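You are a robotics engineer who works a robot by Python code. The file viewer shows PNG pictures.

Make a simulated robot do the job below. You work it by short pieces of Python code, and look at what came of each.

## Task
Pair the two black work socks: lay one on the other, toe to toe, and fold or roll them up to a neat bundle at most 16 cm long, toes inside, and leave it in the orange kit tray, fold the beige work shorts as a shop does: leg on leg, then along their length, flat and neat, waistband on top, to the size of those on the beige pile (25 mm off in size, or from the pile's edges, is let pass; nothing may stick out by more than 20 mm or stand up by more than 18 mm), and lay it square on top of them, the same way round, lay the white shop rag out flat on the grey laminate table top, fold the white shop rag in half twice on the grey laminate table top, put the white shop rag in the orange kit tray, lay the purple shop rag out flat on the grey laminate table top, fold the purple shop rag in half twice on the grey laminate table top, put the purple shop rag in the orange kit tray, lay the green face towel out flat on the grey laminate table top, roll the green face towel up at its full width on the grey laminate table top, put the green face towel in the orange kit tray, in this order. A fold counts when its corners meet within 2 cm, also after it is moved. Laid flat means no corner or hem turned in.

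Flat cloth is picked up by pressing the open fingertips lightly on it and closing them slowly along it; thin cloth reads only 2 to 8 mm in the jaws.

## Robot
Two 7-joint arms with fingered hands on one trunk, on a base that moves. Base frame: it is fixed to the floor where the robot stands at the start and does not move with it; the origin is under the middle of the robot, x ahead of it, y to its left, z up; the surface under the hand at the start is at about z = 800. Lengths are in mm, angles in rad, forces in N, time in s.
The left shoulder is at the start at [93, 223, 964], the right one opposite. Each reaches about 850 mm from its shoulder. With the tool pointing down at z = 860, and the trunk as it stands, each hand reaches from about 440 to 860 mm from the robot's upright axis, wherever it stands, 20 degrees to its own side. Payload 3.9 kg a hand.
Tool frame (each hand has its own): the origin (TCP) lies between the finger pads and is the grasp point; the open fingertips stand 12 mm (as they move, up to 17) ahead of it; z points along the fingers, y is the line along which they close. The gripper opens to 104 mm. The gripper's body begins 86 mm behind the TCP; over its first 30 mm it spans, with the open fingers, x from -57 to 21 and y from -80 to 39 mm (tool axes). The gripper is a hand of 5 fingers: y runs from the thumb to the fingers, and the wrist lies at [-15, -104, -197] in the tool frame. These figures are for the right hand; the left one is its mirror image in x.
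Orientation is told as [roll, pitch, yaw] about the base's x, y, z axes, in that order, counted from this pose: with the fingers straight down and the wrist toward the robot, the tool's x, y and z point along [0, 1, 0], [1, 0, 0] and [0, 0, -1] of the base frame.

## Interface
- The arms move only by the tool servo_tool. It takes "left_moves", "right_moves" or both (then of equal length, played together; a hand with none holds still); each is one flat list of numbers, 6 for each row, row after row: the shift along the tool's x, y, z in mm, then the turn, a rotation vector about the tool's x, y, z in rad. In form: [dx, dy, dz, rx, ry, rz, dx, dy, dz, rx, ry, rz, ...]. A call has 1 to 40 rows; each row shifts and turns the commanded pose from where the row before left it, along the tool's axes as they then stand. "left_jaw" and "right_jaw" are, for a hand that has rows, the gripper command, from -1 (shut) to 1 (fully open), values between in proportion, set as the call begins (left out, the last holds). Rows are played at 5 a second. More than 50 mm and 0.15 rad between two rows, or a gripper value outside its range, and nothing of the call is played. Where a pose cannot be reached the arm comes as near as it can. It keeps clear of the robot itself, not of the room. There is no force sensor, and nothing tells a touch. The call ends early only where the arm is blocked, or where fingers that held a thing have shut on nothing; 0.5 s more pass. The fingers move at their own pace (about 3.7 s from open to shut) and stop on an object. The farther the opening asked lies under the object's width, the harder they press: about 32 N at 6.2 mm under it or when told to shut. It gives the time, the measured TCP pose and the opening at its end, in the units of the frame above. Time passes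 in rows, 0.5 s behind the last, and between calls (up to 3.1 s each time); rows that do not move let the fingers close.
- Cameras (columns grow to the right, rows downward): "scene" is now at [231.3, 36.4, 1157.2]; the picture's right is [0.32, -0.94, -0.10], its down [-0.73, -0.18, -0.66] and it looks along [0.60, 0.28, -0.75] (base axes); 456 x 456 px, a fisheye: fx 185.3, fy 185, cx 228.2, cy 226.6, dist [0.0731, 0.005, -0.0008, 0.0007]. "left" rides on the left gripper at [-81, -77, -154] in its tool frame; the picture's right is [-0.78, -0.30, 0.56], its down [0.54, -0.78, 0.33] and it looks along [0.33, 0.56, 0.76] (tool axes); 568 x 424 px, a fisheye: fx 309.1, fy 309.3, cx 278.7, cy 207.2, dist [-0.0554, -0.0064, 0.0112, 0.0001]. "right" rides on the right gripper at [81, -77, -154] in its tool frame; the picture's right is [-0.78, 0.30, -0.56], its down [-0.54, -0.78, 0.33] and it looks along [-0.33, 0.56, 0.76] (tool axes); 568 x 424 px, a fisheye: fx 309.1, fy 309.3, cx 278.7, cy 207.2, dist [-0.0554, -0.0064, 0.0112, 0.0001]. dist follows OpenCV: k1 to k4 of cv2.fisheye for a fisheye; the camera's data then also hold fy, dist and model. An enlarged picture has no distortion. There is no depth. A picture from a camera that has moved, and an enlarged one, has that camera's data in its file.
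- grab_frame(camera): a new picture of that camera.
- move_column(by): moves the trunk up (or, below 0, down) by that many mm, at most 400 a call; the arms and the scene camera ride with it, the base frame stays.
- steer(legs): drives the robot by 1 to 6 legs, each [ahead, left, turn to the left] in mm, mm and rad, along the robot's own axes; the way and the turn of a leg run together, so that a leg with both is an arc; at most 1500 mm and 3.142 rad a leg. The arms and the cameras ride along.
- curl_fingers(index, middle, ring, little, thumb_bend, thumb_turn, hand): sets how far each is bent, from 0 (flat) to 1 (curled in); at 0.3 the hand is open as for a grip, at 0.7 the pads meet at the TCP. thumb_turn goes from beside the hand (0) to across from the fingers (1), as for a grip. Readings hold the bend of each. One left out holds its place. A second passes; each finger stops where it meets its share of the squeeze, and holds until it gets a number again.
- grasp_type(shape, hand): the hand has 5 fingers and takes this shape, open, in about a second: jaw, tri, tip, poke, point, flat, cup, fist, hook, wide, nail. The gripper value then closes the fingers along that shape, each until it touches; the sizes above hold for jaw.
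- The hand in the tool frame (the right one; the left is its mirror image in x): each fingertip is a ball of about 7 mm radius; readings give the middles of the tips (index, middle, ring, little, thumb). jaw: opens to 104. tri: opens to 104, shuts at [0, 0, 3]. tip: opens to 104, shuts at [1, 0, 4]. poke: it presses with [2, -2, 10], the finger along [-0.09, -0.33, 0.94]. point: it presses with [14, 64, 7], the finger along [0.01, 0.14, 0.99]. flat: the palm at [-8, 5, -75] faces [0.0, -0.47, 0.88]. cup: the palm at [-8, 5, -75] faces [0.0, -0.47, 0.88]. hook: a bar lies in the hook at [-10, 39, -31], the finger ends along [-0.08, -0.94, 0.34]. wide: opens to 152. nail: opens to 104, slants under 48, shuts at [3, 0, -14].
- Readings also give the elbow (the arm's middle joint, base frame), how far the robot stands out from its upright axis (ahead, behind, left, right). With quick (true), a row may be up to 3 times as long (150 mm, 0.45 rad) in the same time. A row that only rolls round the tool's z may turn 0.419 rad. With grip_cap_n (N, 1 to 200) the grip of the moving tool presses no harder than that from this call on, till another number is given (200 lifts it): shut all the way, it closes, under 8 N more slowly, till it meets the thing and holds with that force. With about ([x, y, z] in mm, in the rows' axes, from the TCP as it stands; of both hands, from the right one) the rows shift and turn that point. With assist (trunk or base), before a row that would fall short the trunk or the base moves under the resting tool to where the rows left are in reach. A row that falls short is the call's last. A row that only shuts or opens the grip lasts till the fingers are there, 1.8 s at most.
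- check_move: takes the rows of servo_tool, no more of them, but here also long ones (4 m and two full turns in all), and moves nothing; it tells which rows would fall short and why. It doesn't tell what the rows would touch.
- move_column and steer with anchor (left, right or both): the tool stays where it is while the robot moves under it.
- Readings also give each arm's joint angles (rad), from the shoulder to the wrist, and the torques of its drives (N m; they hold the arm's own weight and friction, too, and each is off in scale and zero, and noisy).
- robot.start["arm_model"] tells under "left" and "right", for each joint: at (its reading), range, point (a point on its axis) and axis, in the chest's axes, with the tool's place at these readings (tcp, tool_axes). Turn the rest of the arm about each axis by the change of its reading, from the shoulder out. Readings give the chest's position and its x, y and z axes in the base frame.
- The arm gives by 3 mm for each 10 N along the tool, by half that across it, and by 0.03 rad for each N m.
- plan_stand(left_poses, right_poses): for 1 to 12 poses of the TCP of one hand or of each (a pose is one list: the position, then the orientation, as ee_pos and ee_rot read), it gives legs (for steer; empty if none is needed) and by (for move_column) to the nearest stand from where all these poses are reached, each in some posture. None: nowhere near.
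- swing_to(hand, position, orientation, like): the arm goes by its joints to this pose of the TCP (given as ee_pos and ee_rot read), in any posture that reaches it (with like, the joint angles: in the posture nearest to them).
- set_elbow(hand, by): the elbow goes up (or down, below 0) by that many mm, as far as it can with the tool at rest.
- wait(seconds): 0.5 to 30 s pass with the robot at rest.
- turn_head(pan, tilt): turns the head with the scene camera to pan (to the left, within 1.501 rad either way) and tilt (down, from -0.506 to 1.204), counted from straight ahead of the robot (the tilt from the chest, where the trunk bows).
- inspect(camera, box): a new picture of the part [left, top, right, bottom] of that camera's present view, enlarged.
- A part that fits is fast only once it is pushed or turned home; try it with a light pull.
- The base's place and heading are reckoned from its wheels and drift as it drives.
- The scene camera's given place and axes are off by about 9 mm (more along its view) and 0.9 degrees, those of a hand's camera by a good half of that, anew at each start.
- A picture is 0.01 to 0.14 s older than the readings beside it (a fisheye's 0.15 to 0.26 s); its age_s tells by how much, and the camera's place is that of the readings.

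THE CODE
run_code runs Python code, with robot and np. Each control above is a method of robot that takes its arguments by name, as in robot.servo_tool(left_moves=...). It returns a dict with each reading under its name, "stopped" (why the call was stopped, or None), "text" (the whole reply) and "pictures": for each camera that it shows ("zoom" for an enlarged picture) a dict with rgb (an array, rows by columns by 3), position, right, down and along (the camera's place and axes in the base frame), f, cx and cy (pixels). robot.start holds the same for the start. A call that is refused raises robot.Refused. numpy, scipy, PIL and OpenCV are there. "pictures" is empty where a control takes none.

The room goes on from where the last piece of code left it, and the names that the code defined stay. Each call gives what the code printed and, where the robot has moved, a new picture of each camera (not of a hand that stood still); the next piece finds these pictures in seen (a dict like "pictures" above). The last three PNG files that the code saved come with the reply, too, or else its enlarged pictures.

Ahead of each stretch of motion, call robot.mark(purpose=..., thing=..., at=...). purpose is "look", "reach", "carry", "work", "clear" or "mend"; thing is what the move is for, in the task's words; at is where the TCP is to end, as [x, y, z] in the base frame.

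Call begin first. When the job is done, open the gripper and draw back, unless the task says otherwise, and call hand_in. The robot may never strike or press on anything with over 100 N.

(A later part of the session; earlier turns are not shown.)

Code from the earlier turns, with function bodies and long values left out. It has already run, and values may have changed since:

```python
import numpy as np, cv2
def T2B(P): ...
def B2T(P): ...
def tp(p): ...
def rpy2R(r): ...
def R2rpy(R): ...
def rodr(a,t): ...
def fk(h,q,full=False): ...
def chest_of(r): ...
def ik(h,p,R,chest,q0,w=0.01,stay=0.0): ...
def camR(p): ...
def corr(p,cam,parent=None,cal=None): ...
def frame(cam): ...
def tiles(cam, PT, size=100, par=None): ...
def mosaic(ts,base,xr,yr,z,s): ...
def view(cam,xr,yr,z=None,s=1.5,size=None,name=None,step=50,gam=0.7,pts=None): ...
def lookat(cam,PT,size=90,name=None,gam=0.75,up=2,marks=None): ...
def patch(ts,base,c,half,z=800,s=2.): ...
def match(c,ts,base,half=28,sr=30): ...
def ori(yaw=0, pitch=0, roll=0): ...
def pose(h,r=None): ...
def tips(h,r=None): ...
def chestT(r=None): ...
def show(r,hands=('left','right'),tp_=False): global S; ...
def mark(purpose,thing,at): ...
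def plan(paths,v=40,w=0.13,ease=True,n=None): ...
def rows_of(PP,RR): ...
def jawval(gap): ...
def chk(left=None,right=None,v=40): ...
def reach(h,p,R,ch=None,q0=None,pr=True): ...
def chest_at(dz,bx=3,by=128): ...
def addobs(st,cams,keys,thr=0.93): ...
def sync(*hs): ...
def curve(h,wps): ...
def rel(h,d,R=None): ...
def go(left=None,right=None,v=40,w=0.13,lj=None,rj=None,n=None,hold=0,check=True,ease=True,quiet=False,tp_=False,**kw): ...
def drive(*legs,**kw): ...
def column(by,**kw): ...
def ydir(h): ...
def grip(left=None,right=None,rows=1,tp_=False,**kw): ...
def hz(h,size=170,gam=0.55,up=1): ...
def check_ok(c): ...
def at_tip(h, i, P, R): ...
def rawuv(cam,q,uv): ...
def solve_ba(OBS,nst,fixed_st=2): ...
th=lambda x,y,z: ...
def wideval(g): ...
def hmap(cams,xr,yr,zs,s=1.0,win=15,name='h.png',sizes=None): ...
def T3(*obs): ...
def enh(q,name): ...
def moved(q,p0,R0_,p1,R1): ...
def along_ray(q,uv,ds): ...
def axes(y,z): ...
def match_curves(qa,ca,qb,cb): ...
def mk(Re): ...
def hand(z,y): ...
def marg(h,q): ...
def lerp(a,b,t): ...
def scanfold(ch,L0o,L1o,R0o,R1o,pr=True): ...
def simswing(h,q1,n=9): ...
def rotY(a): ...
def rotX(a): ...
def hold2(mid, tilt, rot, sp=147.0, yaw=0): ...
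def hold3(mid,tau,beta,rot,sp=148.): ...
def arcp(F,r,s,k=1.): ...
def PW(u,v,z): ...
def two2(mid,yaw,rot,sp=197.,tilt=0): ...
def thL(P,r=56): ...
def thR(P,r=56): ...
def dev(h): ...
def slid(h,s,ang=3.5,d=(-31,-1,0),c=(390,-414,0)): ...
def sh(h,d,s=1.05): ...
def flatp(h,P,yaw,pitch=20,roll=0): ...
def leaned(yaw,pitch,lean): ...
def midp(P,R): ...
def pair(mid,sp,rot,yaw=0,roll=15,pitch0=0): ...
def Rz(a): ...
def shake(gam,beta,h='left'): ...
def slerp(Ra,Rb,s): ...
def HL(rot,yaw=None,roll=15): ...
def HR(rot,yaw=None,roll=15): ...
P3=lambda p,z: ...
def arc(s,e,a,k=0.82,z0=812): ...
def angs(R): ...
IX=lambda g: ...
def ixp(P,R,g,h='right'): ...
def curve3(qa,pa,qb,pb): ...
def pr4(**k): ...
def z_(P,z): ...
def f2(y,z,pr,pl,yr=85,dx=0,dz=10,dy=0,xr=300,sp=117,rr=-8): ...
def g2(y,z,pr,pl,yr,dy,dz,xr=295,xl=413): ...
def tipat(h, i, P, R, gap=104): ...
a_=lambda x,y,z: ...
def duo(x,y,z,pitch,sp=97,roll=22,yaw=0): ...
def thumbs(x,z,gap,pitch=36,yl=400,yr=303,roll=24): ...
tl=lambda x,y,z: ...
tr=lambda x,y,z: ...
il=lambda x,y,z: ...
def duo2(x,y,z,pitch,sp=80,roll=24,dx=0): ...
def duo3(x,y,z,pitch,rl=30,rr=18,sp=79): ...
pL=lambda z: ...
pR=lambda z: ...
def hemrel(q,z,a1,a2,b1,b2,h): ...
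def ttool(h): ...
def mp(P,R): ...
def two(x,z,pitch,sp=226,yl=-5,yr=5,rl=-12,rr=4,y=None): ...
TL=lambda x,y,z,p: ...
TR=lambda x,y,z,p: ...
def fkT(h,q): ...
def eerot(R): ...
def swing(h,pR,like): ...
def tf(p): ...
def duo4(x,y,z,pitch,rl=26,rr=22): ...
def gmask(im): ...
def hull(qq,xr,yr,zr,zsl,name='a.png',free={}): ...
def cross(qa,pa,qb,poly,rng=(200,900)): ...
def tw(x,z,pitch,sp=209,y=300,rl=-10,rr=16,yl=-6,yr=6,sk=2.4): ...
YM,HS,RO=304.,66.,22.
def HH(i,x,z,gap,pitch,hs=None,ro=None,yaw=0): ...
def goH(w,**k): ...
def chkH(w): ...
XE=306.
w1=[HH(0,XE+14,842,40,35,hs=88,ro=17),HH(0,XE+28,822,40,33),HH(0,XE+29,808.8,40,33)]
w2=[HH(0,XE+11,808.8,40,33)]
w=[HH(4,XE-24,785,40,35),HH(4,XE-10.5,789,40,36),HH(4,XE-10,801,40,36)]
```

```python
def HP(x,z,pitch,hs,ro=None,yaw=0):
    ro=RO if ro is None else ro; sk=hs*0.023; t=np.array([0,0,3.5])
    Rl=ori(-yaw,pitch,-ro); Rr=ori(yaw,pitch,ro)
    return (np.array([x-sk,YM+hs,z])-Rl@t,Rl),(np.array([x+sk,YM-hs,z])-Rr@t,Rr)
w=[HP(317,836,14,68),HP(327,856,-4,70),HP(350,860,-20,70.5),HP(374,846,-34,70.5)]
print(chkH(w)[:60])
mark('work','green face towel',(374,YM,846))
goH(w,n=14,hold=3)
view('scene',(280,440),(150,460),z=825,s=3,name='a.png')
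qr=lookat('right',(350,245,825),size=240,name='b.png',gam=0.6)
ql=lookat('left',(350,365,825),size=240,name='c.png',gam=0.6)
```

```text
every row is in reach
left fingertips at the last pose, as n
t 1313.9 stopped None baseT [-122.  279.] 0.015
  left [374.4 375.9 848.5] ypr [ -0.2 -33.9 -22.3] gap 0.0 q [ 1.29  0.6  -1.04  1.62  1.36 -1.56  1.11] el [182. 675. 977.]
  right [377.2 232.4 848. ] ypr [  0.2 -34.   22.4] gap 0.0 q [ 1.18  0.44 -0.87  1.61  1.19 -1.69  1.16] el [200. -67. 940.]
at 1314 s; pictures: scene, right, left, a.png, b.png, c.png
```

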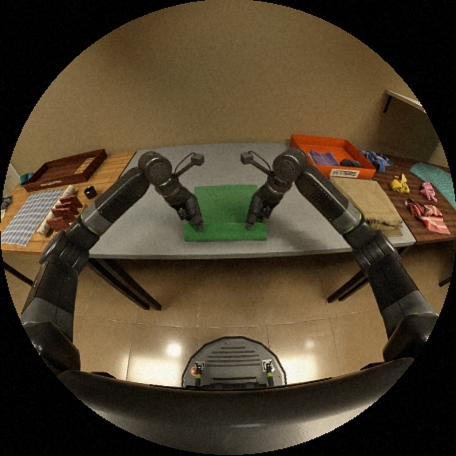

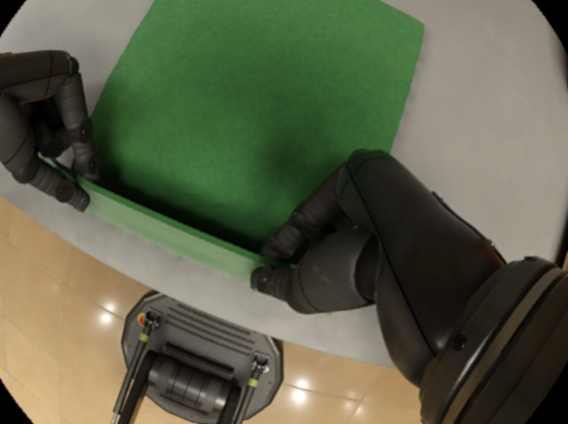

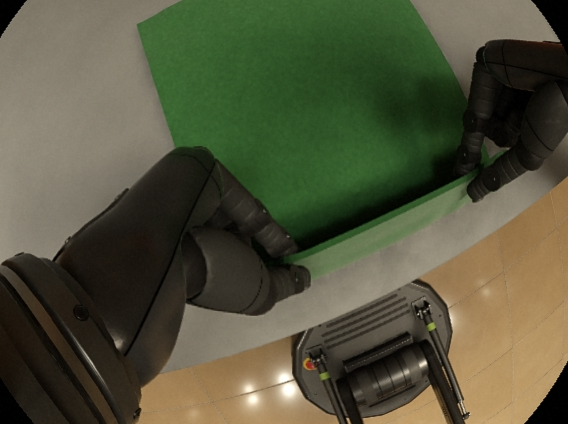

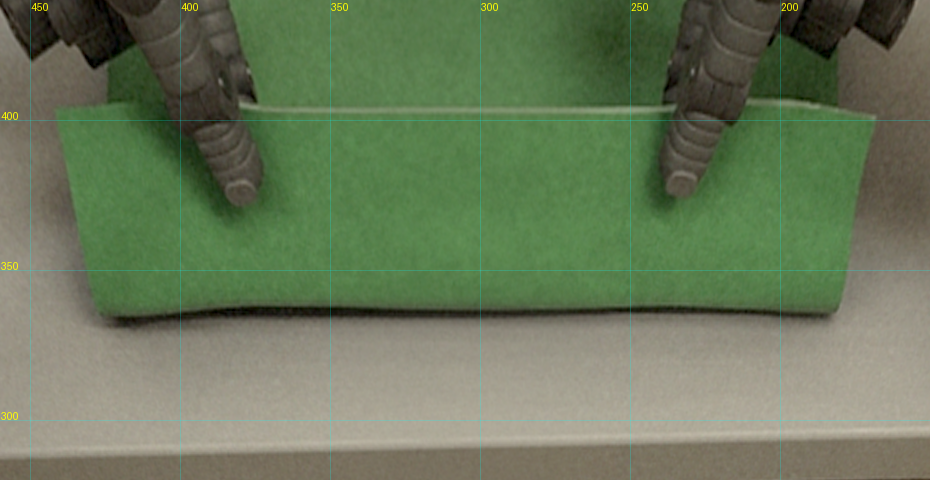

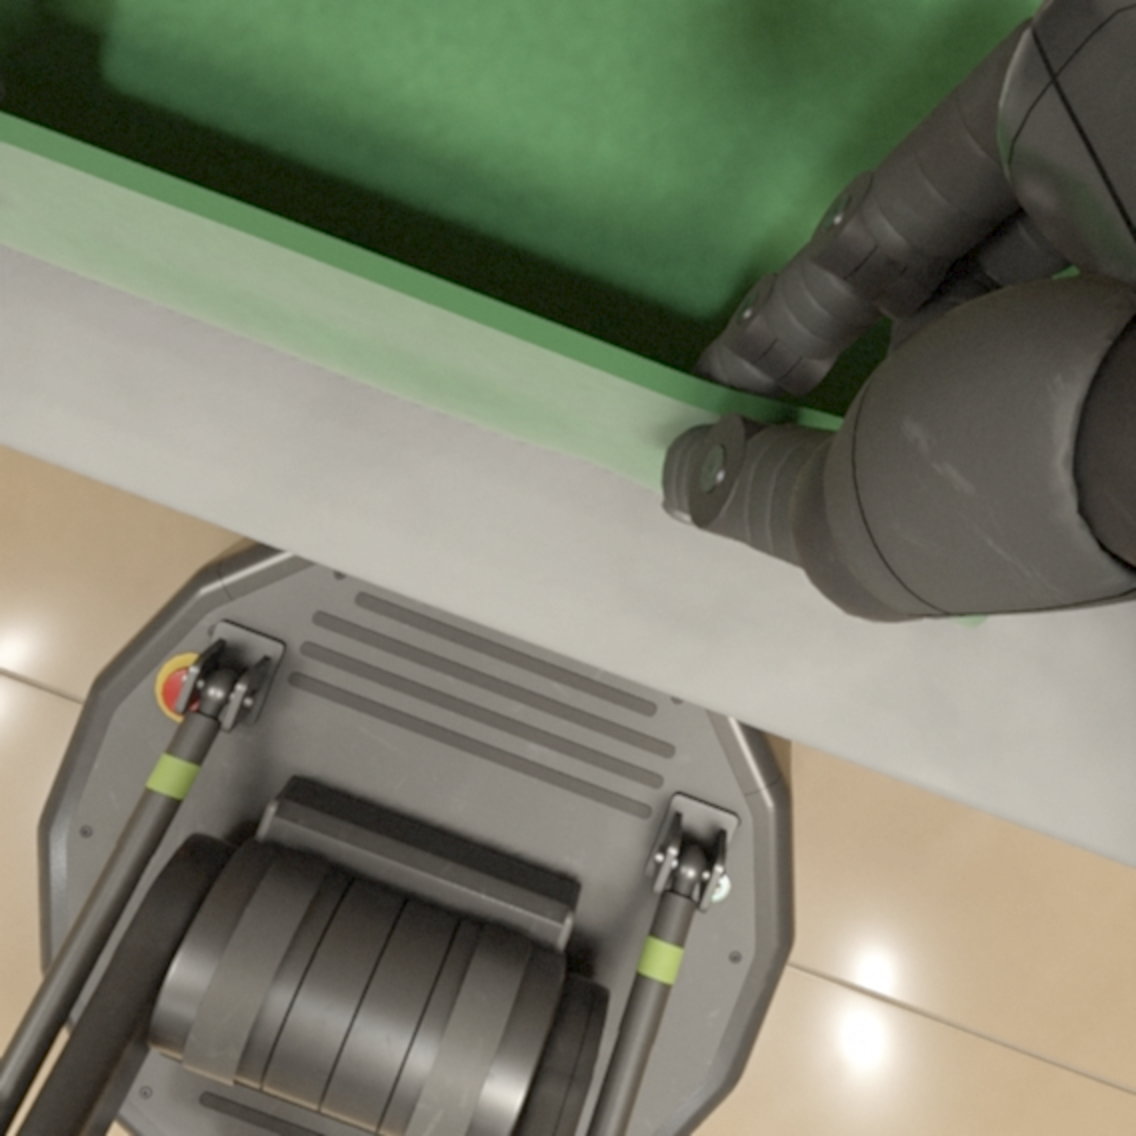

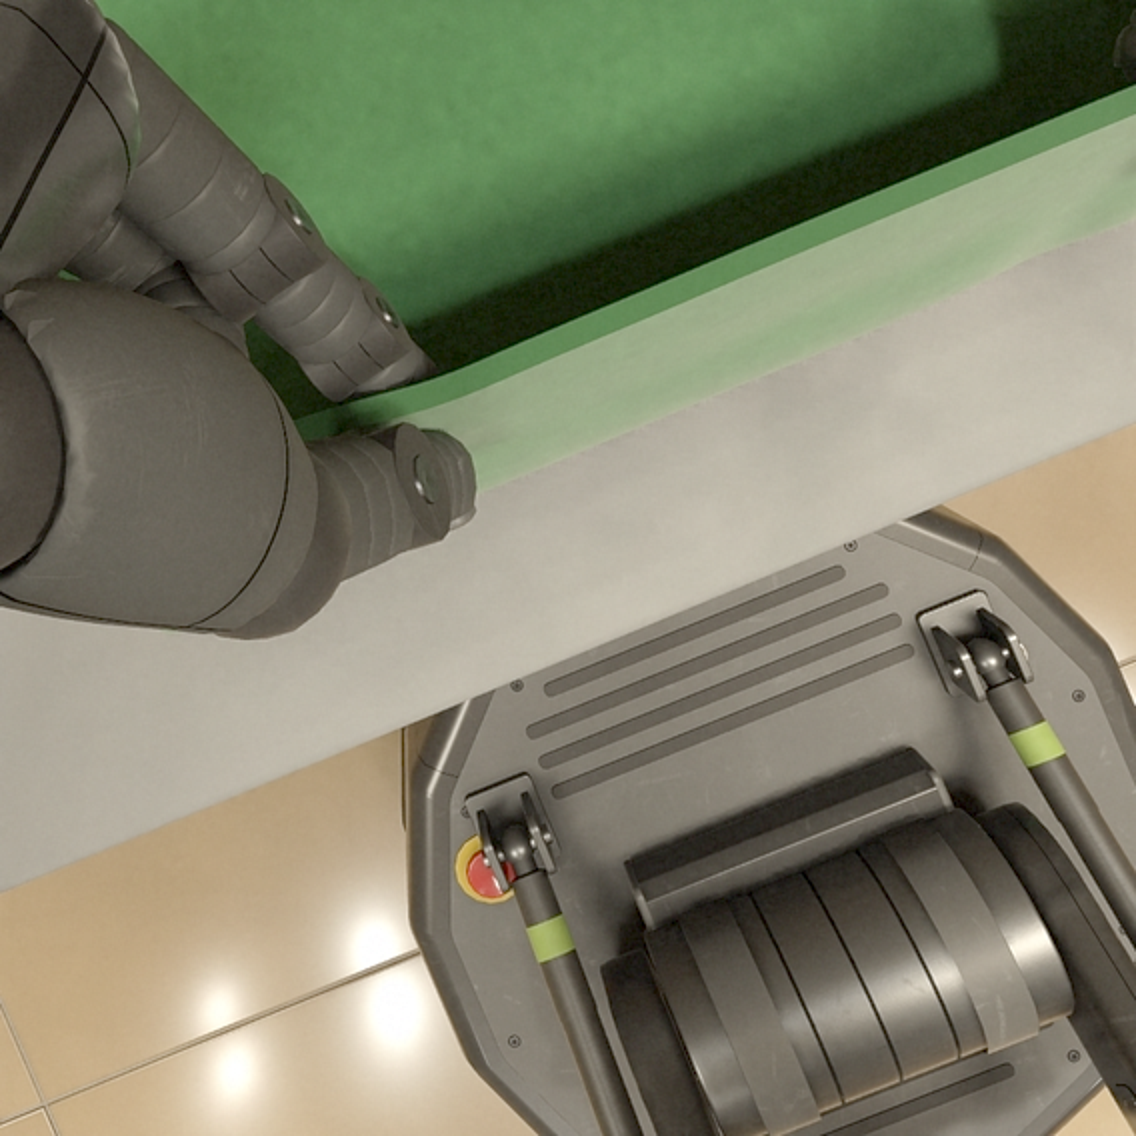

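```python
HS=70.5
w=[HP(364,833,-38,HS),HP(354,826,-38,HS)]
mark('work','green face towel',(354,YM,826))
goH(w,n=5,hold=2)
print(tips('left')[[0,4]],tips('right')[[0,4]])
view('scene',(280,440),(150,460),z=815,s=3,name='a.png')
qr=lookat('right',(350,275,815),size=240,name='b.png',gam=0.6)
ql=lookat('left',(350,335,815),size=240,name='c.png',gam=0.6)
```

```text
t 1315.5 stopped None baseT [-122.  279.] 0.015
  left [353.7 375.8 828. ] ypr [  0.2 -37.9 -21.8] gap 0.0 q [ 1.24  0.61 -1.06  1.65  1.38 -1.57  1.14] el [175. 678. 966.]
  right [357.3 232.7 827.9] ypr [  0.2 -37.8  22.3] gap 0.0 q [ 1.13  0.44 -0.88  1.63  1.21 -1.7   1.19] el [193. -69. 927.]
[[355.31 373.29 822.13]
 [342.65 373.76 831.59]] [[358.34 237.13 822.84]
 [347.45 234.43 831.15]]
at 1315 s; pictures: scene, right, left, a.png, b.png, c.png
```

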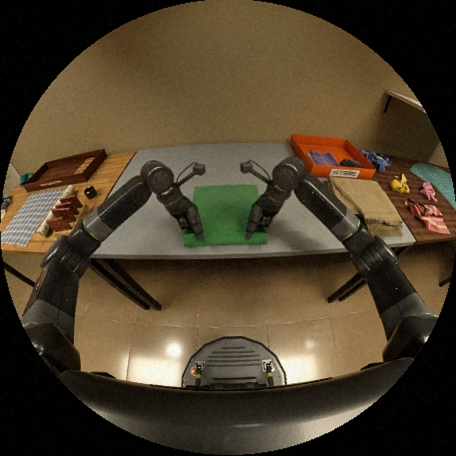

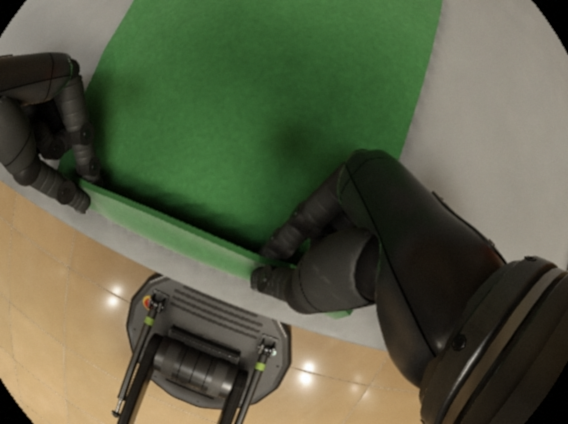

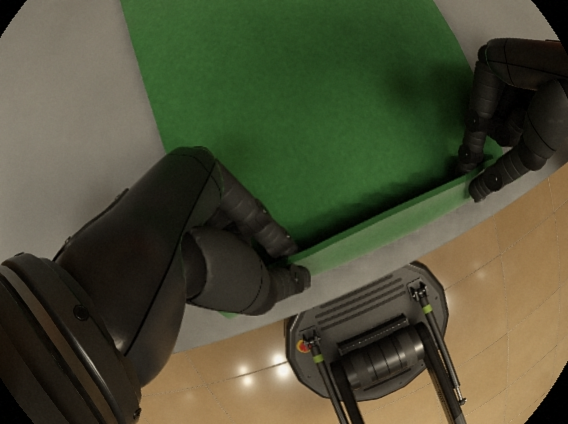

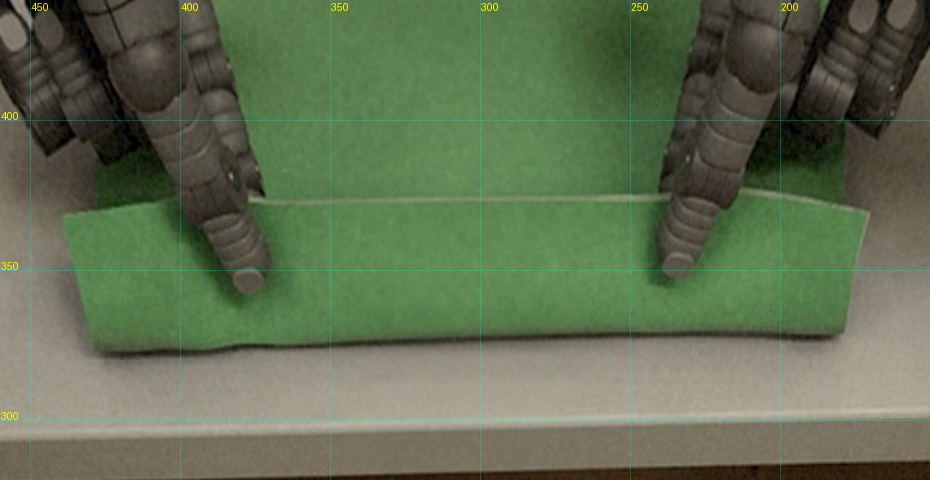

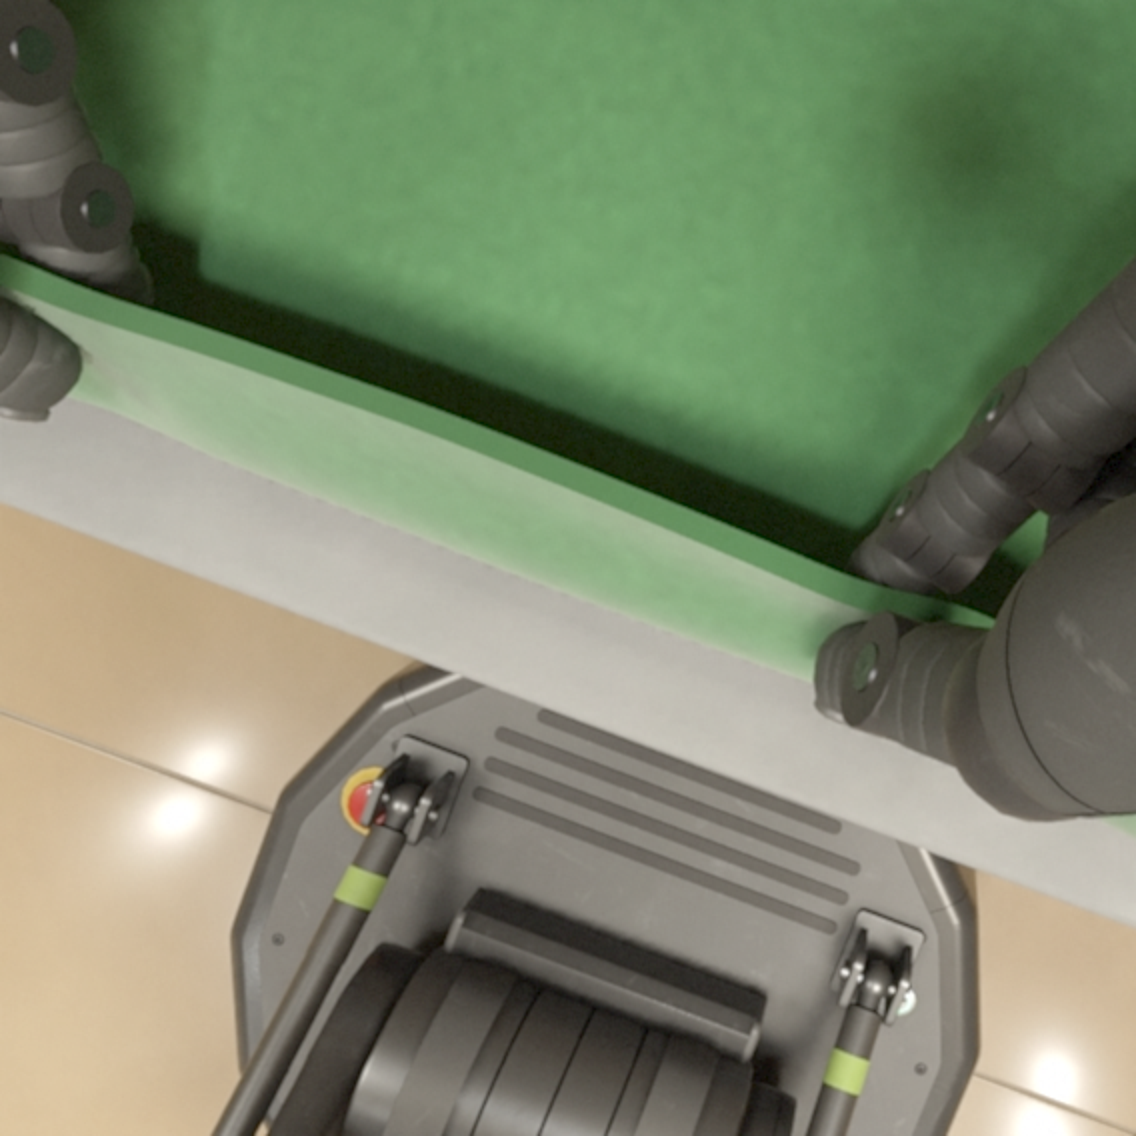

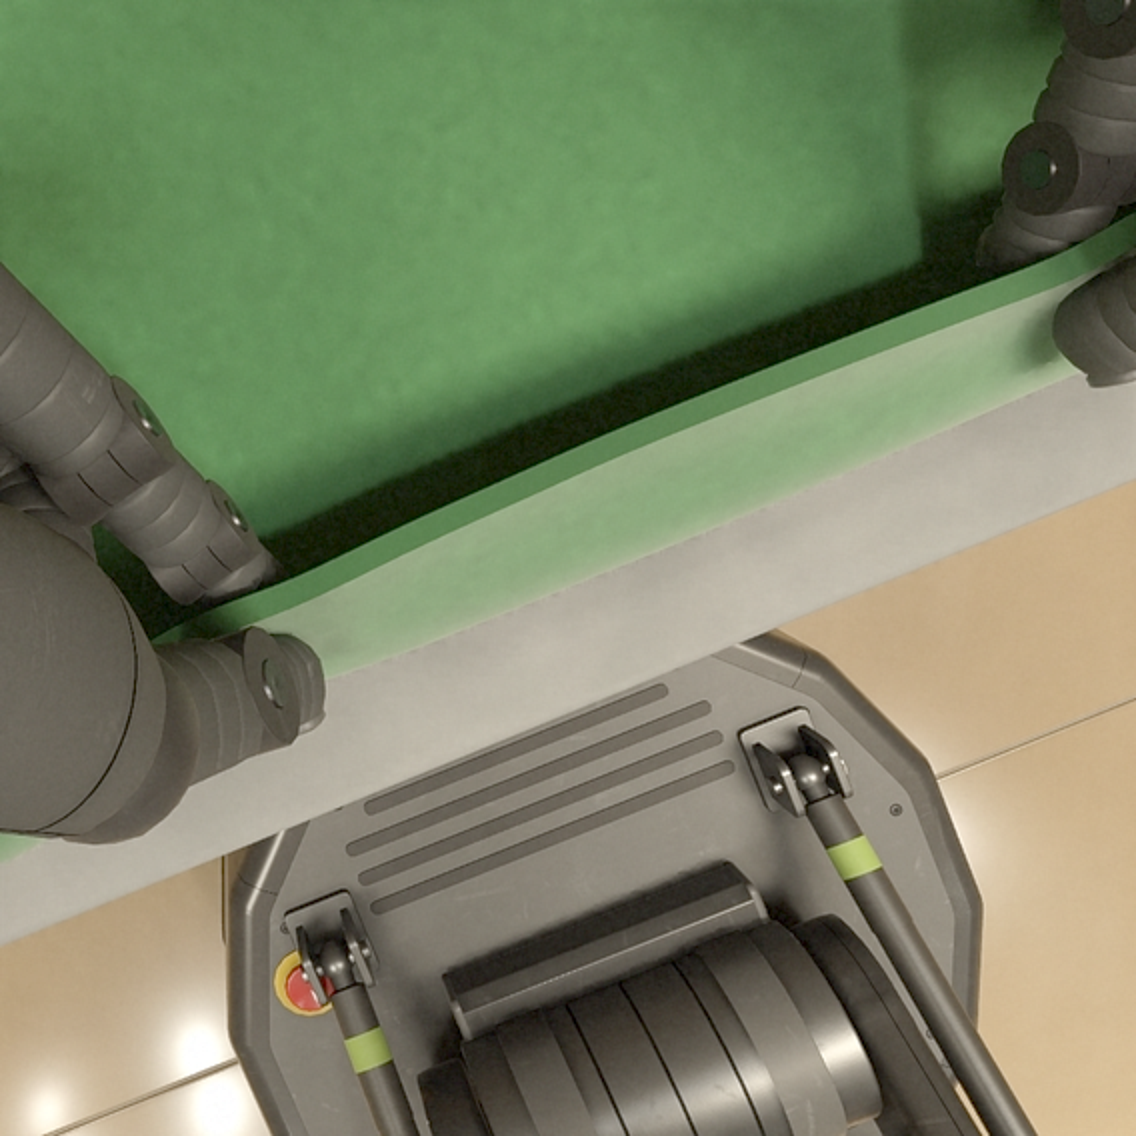

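```python
mark('work','green face towel',(368,YM,818))
goH([HH(4,346,831,8,-30),HH(4,347,830.5,18,-20)],n=5,lj=jawval(18),rj=jawval(18),hold=1,quiet=True,grip_cap_n=200)
print(tips('left')[[0,4]],tips('right')[[0,4]])
goH([HH(4,354,827,18,-12),HH(4,357,817,18,0)],n=6,hold=3)
print(tips('left')[[0,4]],tips('right')[[0,4]])
view('scene',(280,440),(150,460),z=812,s=3,name='a.png')
qr=lookat('right',(355,275,812),size=240,name='b.png',gam=0.6)
ql=lookat('left',(355,335,812),size=240,name='c.png',gam=0.6)
```

```text
[[374.98 373.23 818.89]
 [342.83 374.52 831.99]] [[379.46 235.2  819.06]
 [348.9  234.11 830.38]]
t 1319.0 stopped None baseT [-122.  279.] 0.015
  left [370.9 376.3 819.5] ypr [ -0.1  -0.2 -21.8] gap 17.6 q [ 1.07  0.79 -1.09  2.08  0.73 -1.2   1.3 ] el [121. 724. 945.]
  right [374.4 232.7 819.4] ypr [ 0.1 -0.  21.9] gap 19.2 q [ 0.97  0.61 -0.98  2.06  0.61 -1.35  1.29] el [ 146. -116.  903.]
[[387.03 373.88 815.75]
 [353.54 374.79 817.14]] [[390.26 235.59 816.02]
 [358.56 234.08 816.95]]
at 1319 s; pictures: scene, right, left, a.png, b.png, c.png
```

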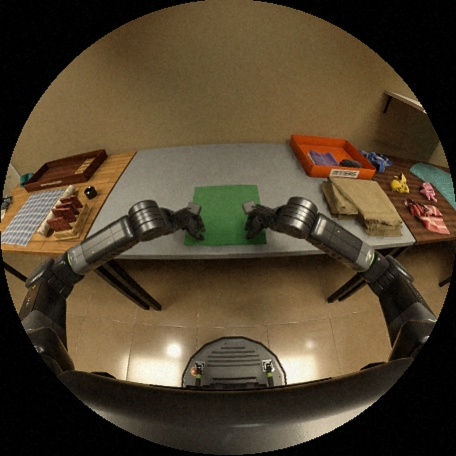

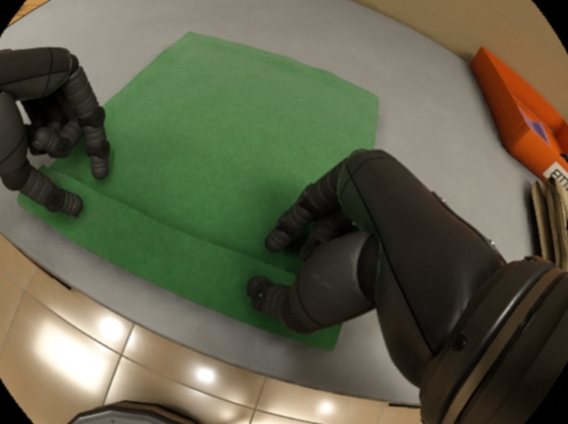

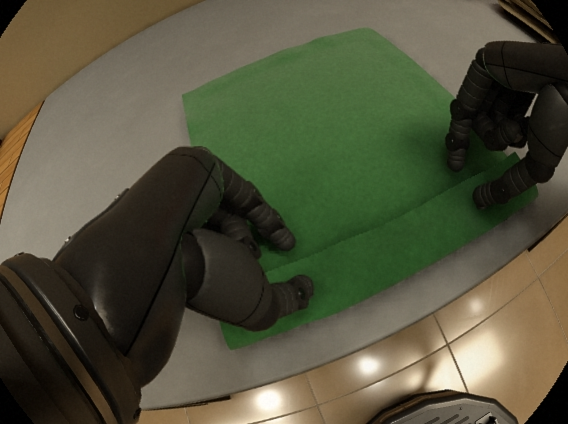

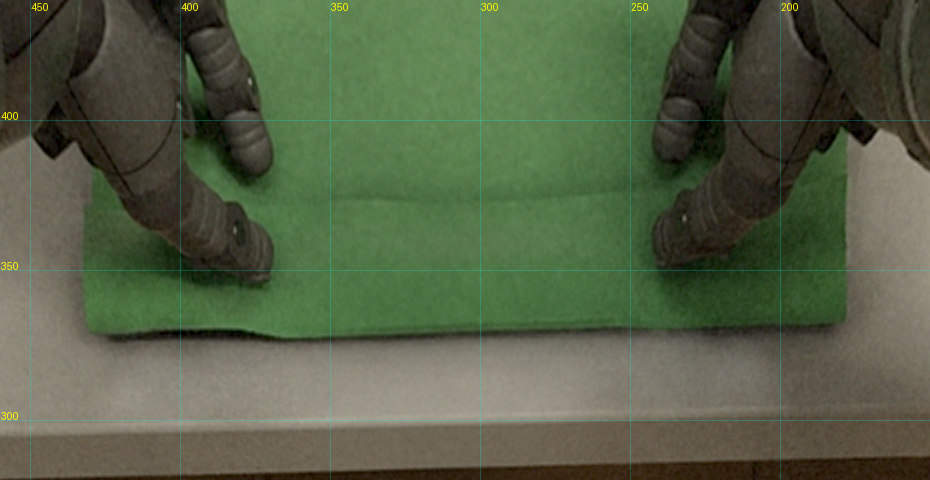

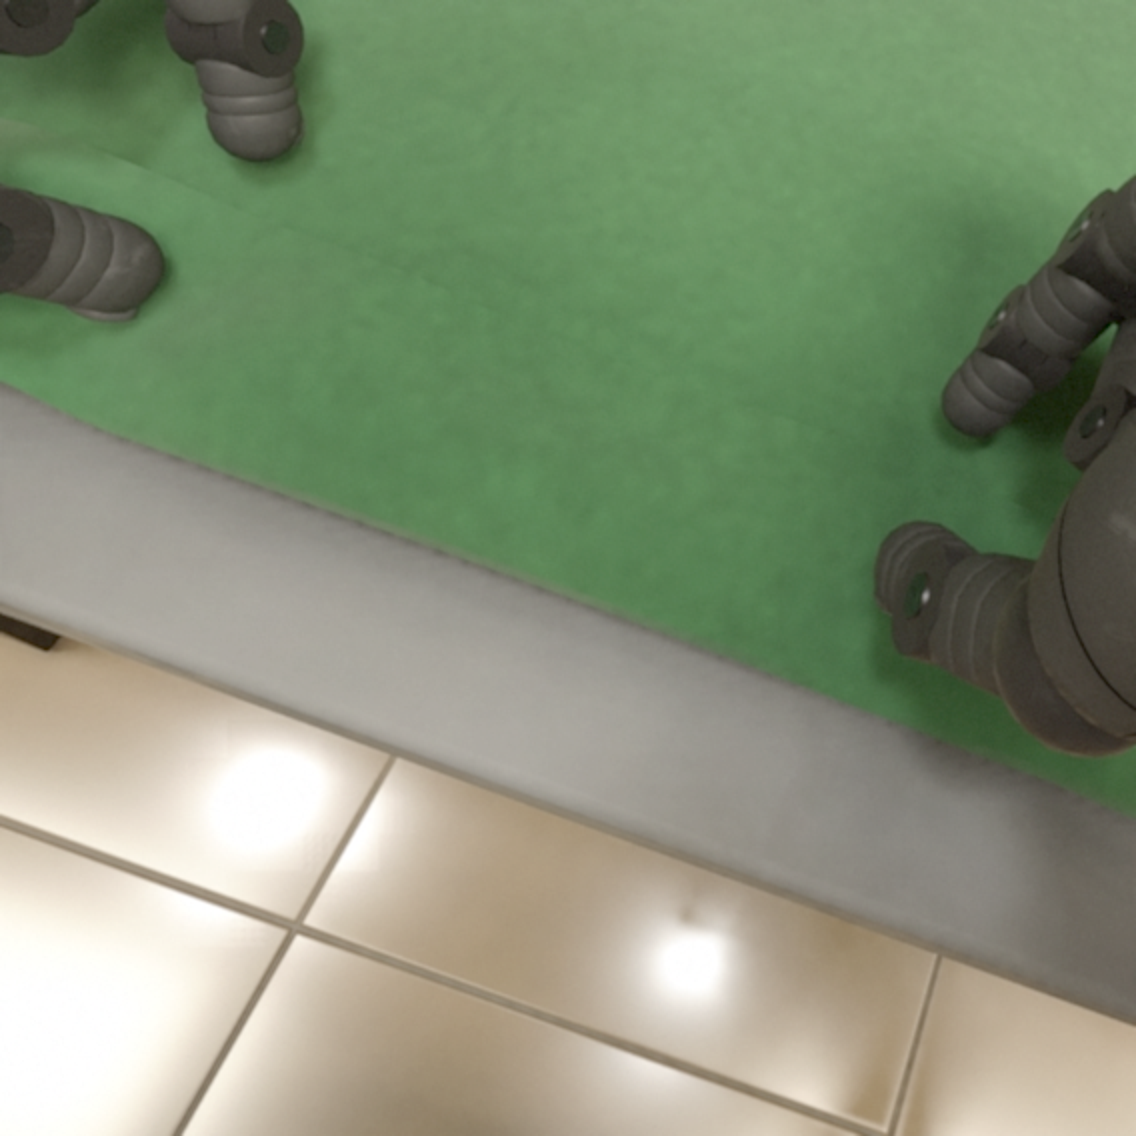

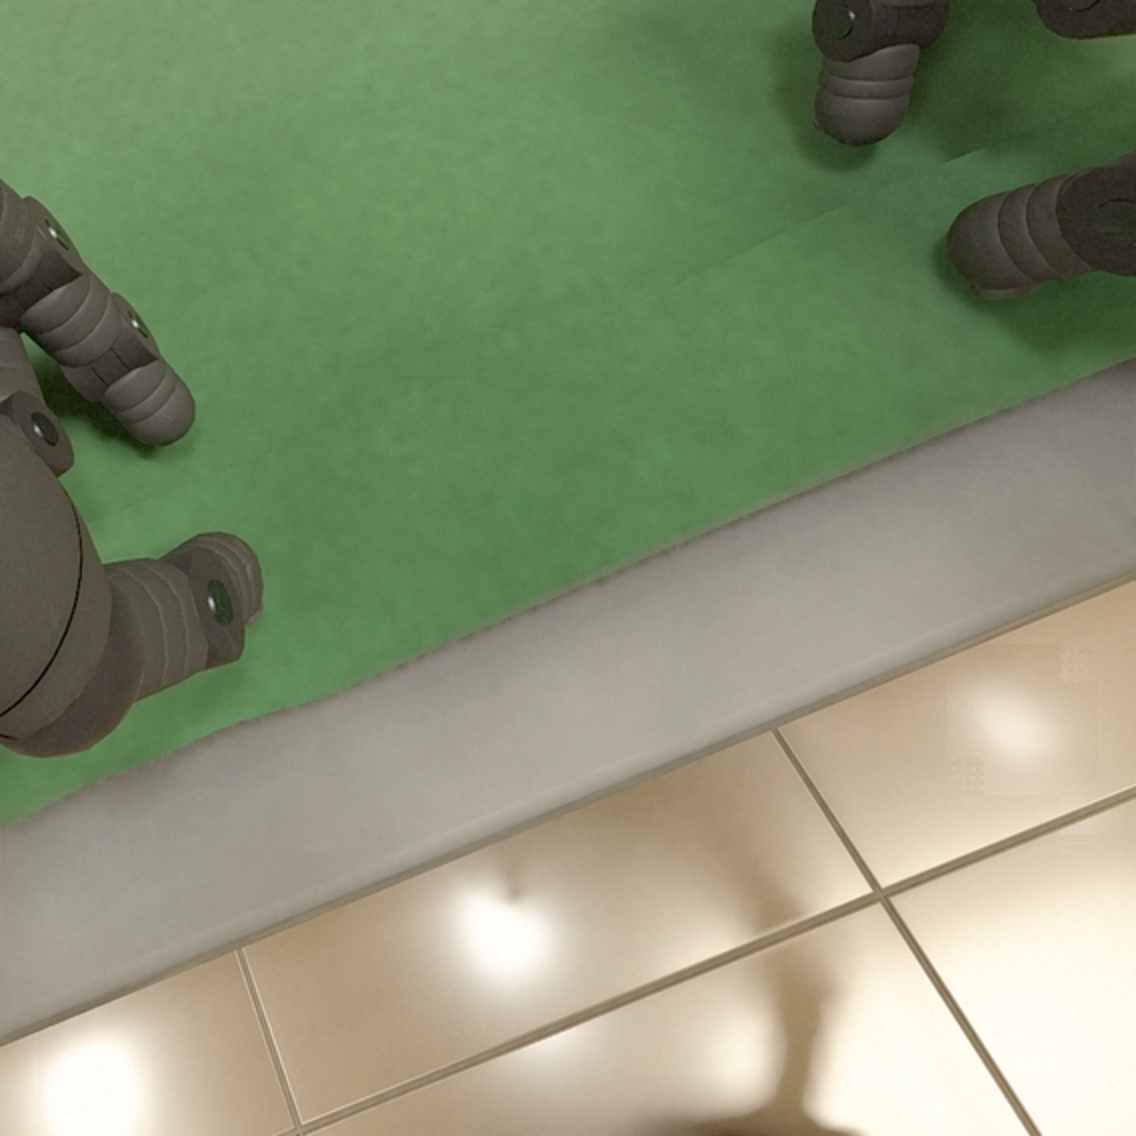

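```python
RO=21.
mark('work','green face towel',(343,YM,818))
goH([HH(4,342,817.3,18,0)],n=4,hold=1,quiet=True)
goH([HH(4,334,826,24,-3),HH(4,317,823,33,-6)],n=5,lj=jawval(33),rj=jawval(33),hold=3)
print(tips('left')[[0,4]],tips('right')[[0,4]])
view('scene',(280,440),(150,460),z=810,s=3,name='a.png')
view('right',(290,400),(150,460),z=808,s=3.5,name='b.png',gam=0.8)
view('left',(290,400),(150,460),z=808,s=3.5,name='c.png',gam=0.8)
```

```text
t 1322.0 stopped None baseT [-122.  279.] 0.015
  left [339.  375.9 823.5] ypr [ -0.2  -5.9 -21.1] gap 31.0 q [ 1.08  0.8  -1.08  2.14  0.83 -1.3   1.32] el [122. 727. 949.]
  right [342.8 233.  822.9] ypr [-0.  -5.8 21.3] gap 29.9 q [ 0.98  0.6  -0.96  2.11  0.7  -1.47  1.32] el [ 149. -115.  904.]
[[361.27 374.36 817.04]
 [314.88 374.44 822.5 ]] [[365.22 234.74 817.31]
 [318.88 234.54 822.25]]
at 1322 s; pictures: scene, right, left, a.png, b.png, c.png
```

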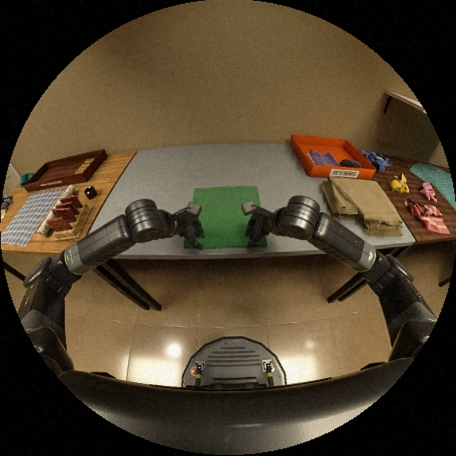

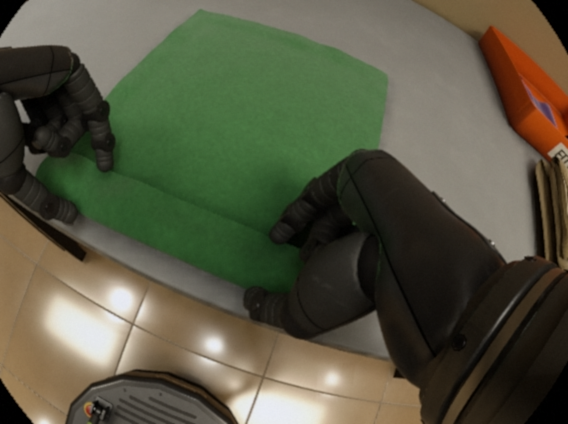

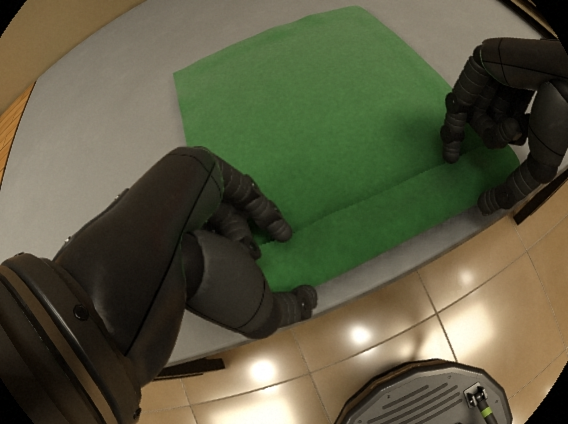

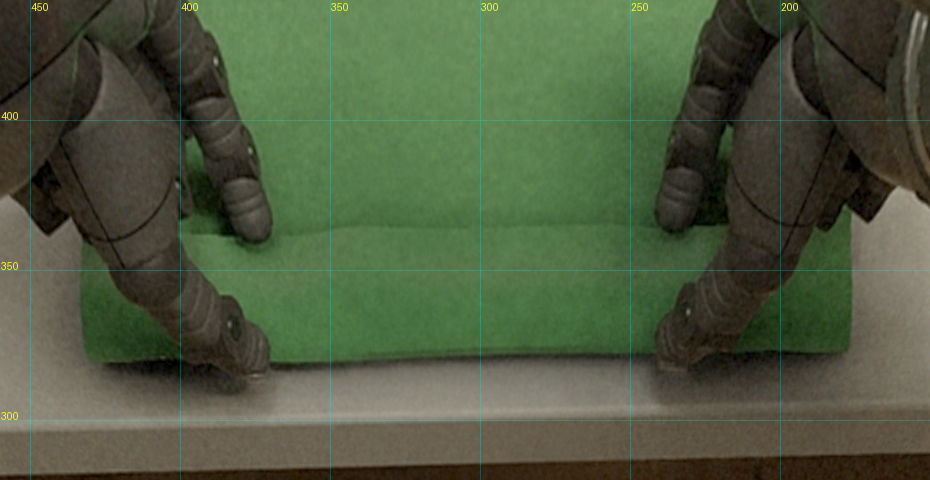

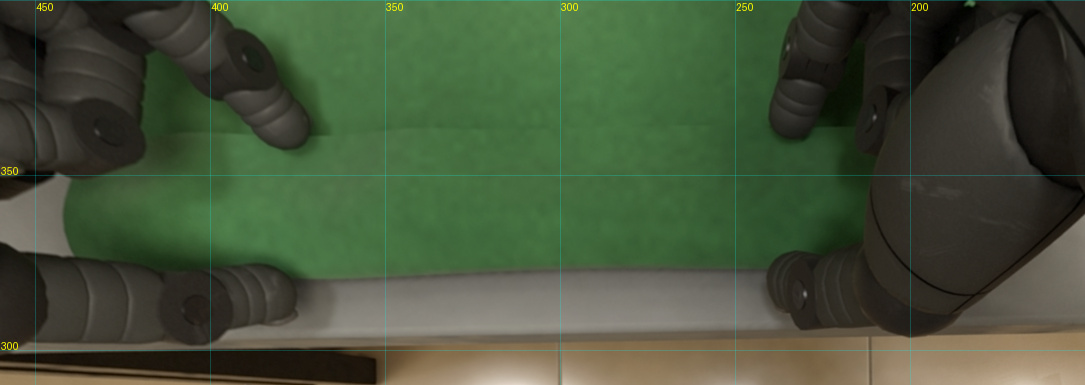

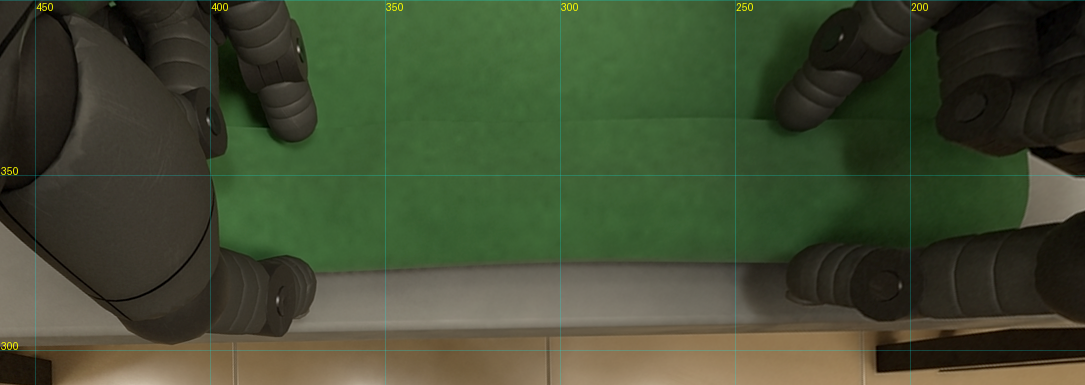

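```python
mark('work','green face towel',(358,YM,822))
goH([HH(0,371,816,30.5,-9),HH(0,371.5,811.5,30.5,-13)],n=4,hold=1,quiet=True)
print(tips('left')[[0,4]],tips('right')[[0,4]])
goH([HH(0,371.5,811.8,24,-23),HH(0,372,812,18.5,-32)],n=4,lj=jawval(18.5),rj=jawval(18.5),hold=3)
print(tips('left')[[0,4]],tips('right')[[0,4]])
view('scene',(280,440),(150,460),z=810,s=3,name='a.png')
view('right',(300,410),(130,480),z=808,s=3.2,name='b.png',gam=0.8)
view('left',(300,410),(130,480),z=808,s=3.2,name='c.png',gam=0.8)
```

```text
[[369.59 376.94 810.65]
 [324.18 377.02 821.58]] [[373.83 231.54 811.81]
 [328.44 231.25 822.36]]
t 1324.7 stopped None baseT [-122.  279.] 0.015
  left [357.6 378.7 823.5] ypr [ -0.1 -32.1 -21.1] gap 19.8 q [ 1.23  0.64 -1.07  1.72  1.31 -1.51  1.14] el [169. 687. 966.]
  right [361.7 229.4 822.5] ypr [ -0.1 -31.9  21. ] gap 18.5 q [ 1.12  0.48 -0.91  1.7   1.14 -1.65  1.18] el [189. -78. 927.]
[[369.06 377.52 811.67]
 [341.58 377.89 830.52]] [[373.49 231.4  811.  ]
 [345.09 230.09 828.95]]
at 1325 s; pictures: scene, right, left, a.png, b.png, c.png
```

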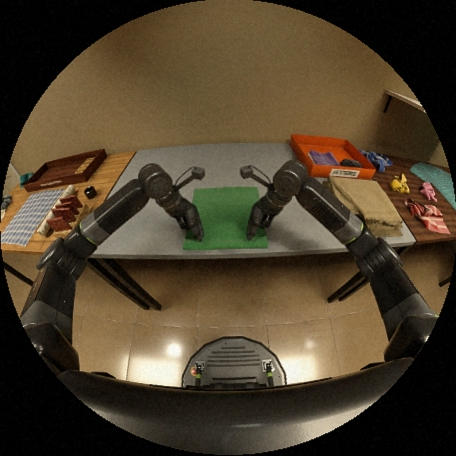

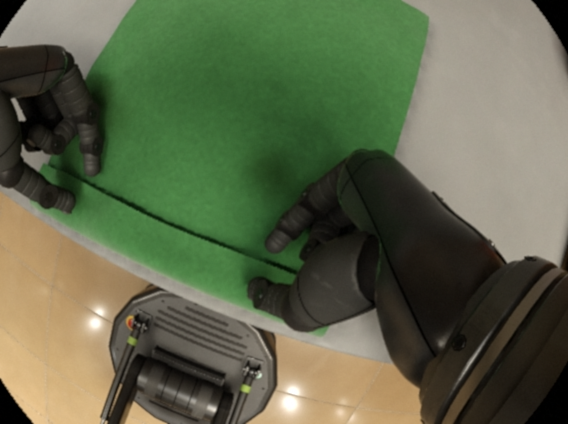

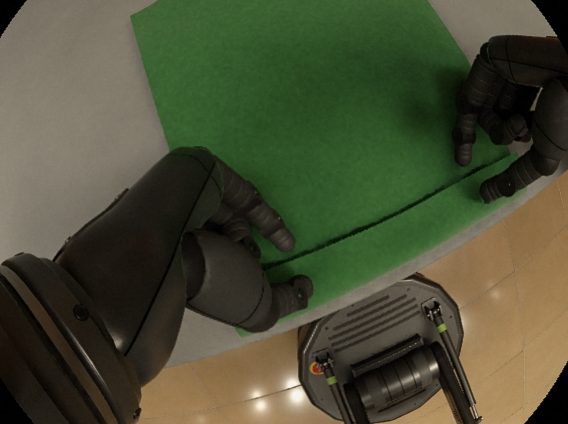

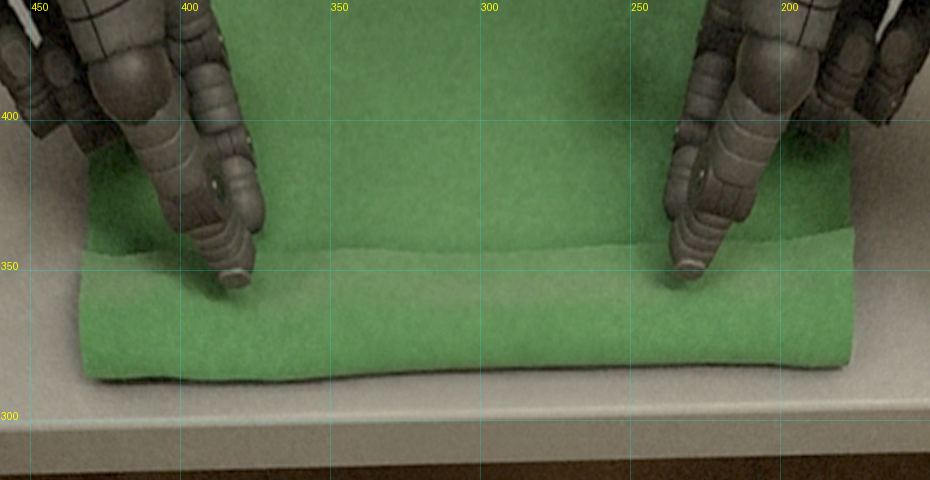

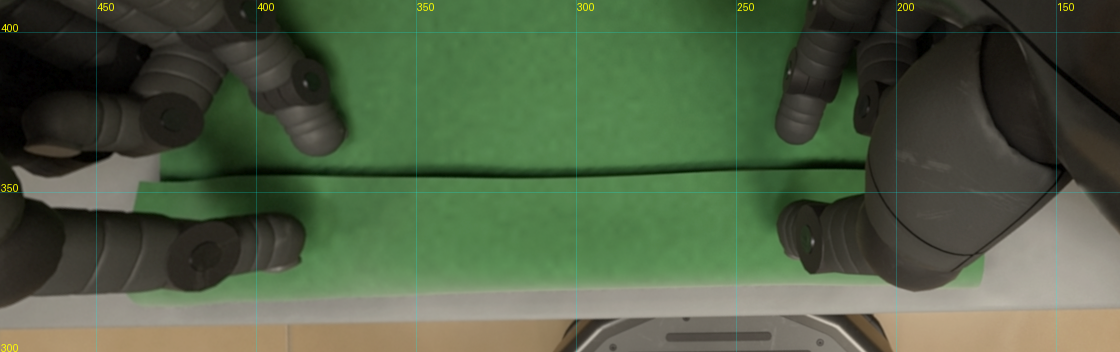

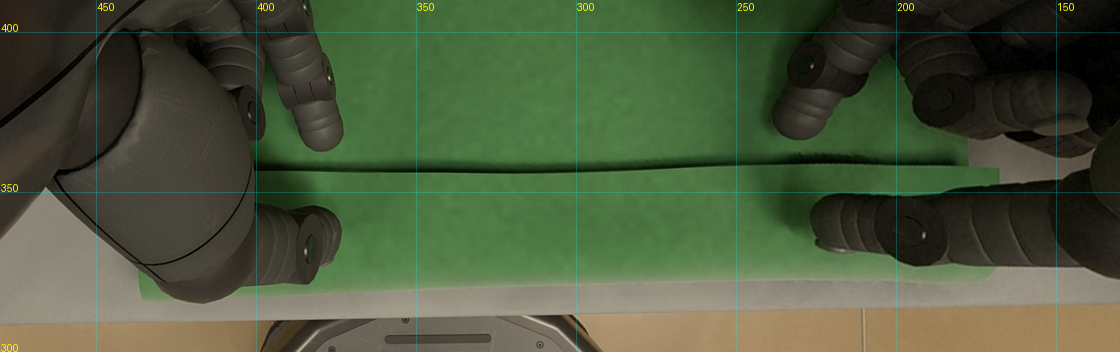

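```python
cs={c:lookat(c,(340,304,810),size=200)['position'] for c in ('scene','left','right')}
print(cs)
def meet(*obs):
    A=np.zeros((3,3));b=np.zeros(3)
    for c,P in obs:
        d=np.array(P,float)-cs[c]; d/=np.linalg.norm(d); M=np.eye(3)-np.outer(d,d); A+=M; b+=M@cs[c]
    return np.linalg.solve(A,b).round(1)
print('left corner',meet(('scene',(440-251/3,460-81/3,810)),('right',(410-182/3.2,480-138/3.2,808))))
print('right corner',meet(('scene',(440-228/3,460-854/3,810)),('left',(410-169/3.2,480-999/3.2,808))))
qs=lookat('scene',(335,430,810),size=40,name='a.png',gam=0.6)
qr=lookat('right',(335,430,810),size=90,name='b.png',gam=0.6)
ql=lookat('left',(338,178,810),size=90,name='c.png',gam=0.6)
```

```text
{'scene': array([  18.78,  287.72, 1272.96]), 'left': array([ 388.11,  365.95, 1012.45]), 'right': array([ 388.21,  245.85, 1011.79])}
left corner [354.  432.  813.2]
right corner [358.6 177.1 817.4]
at 1325 s; pictures: a.png, b.png, c.png
```

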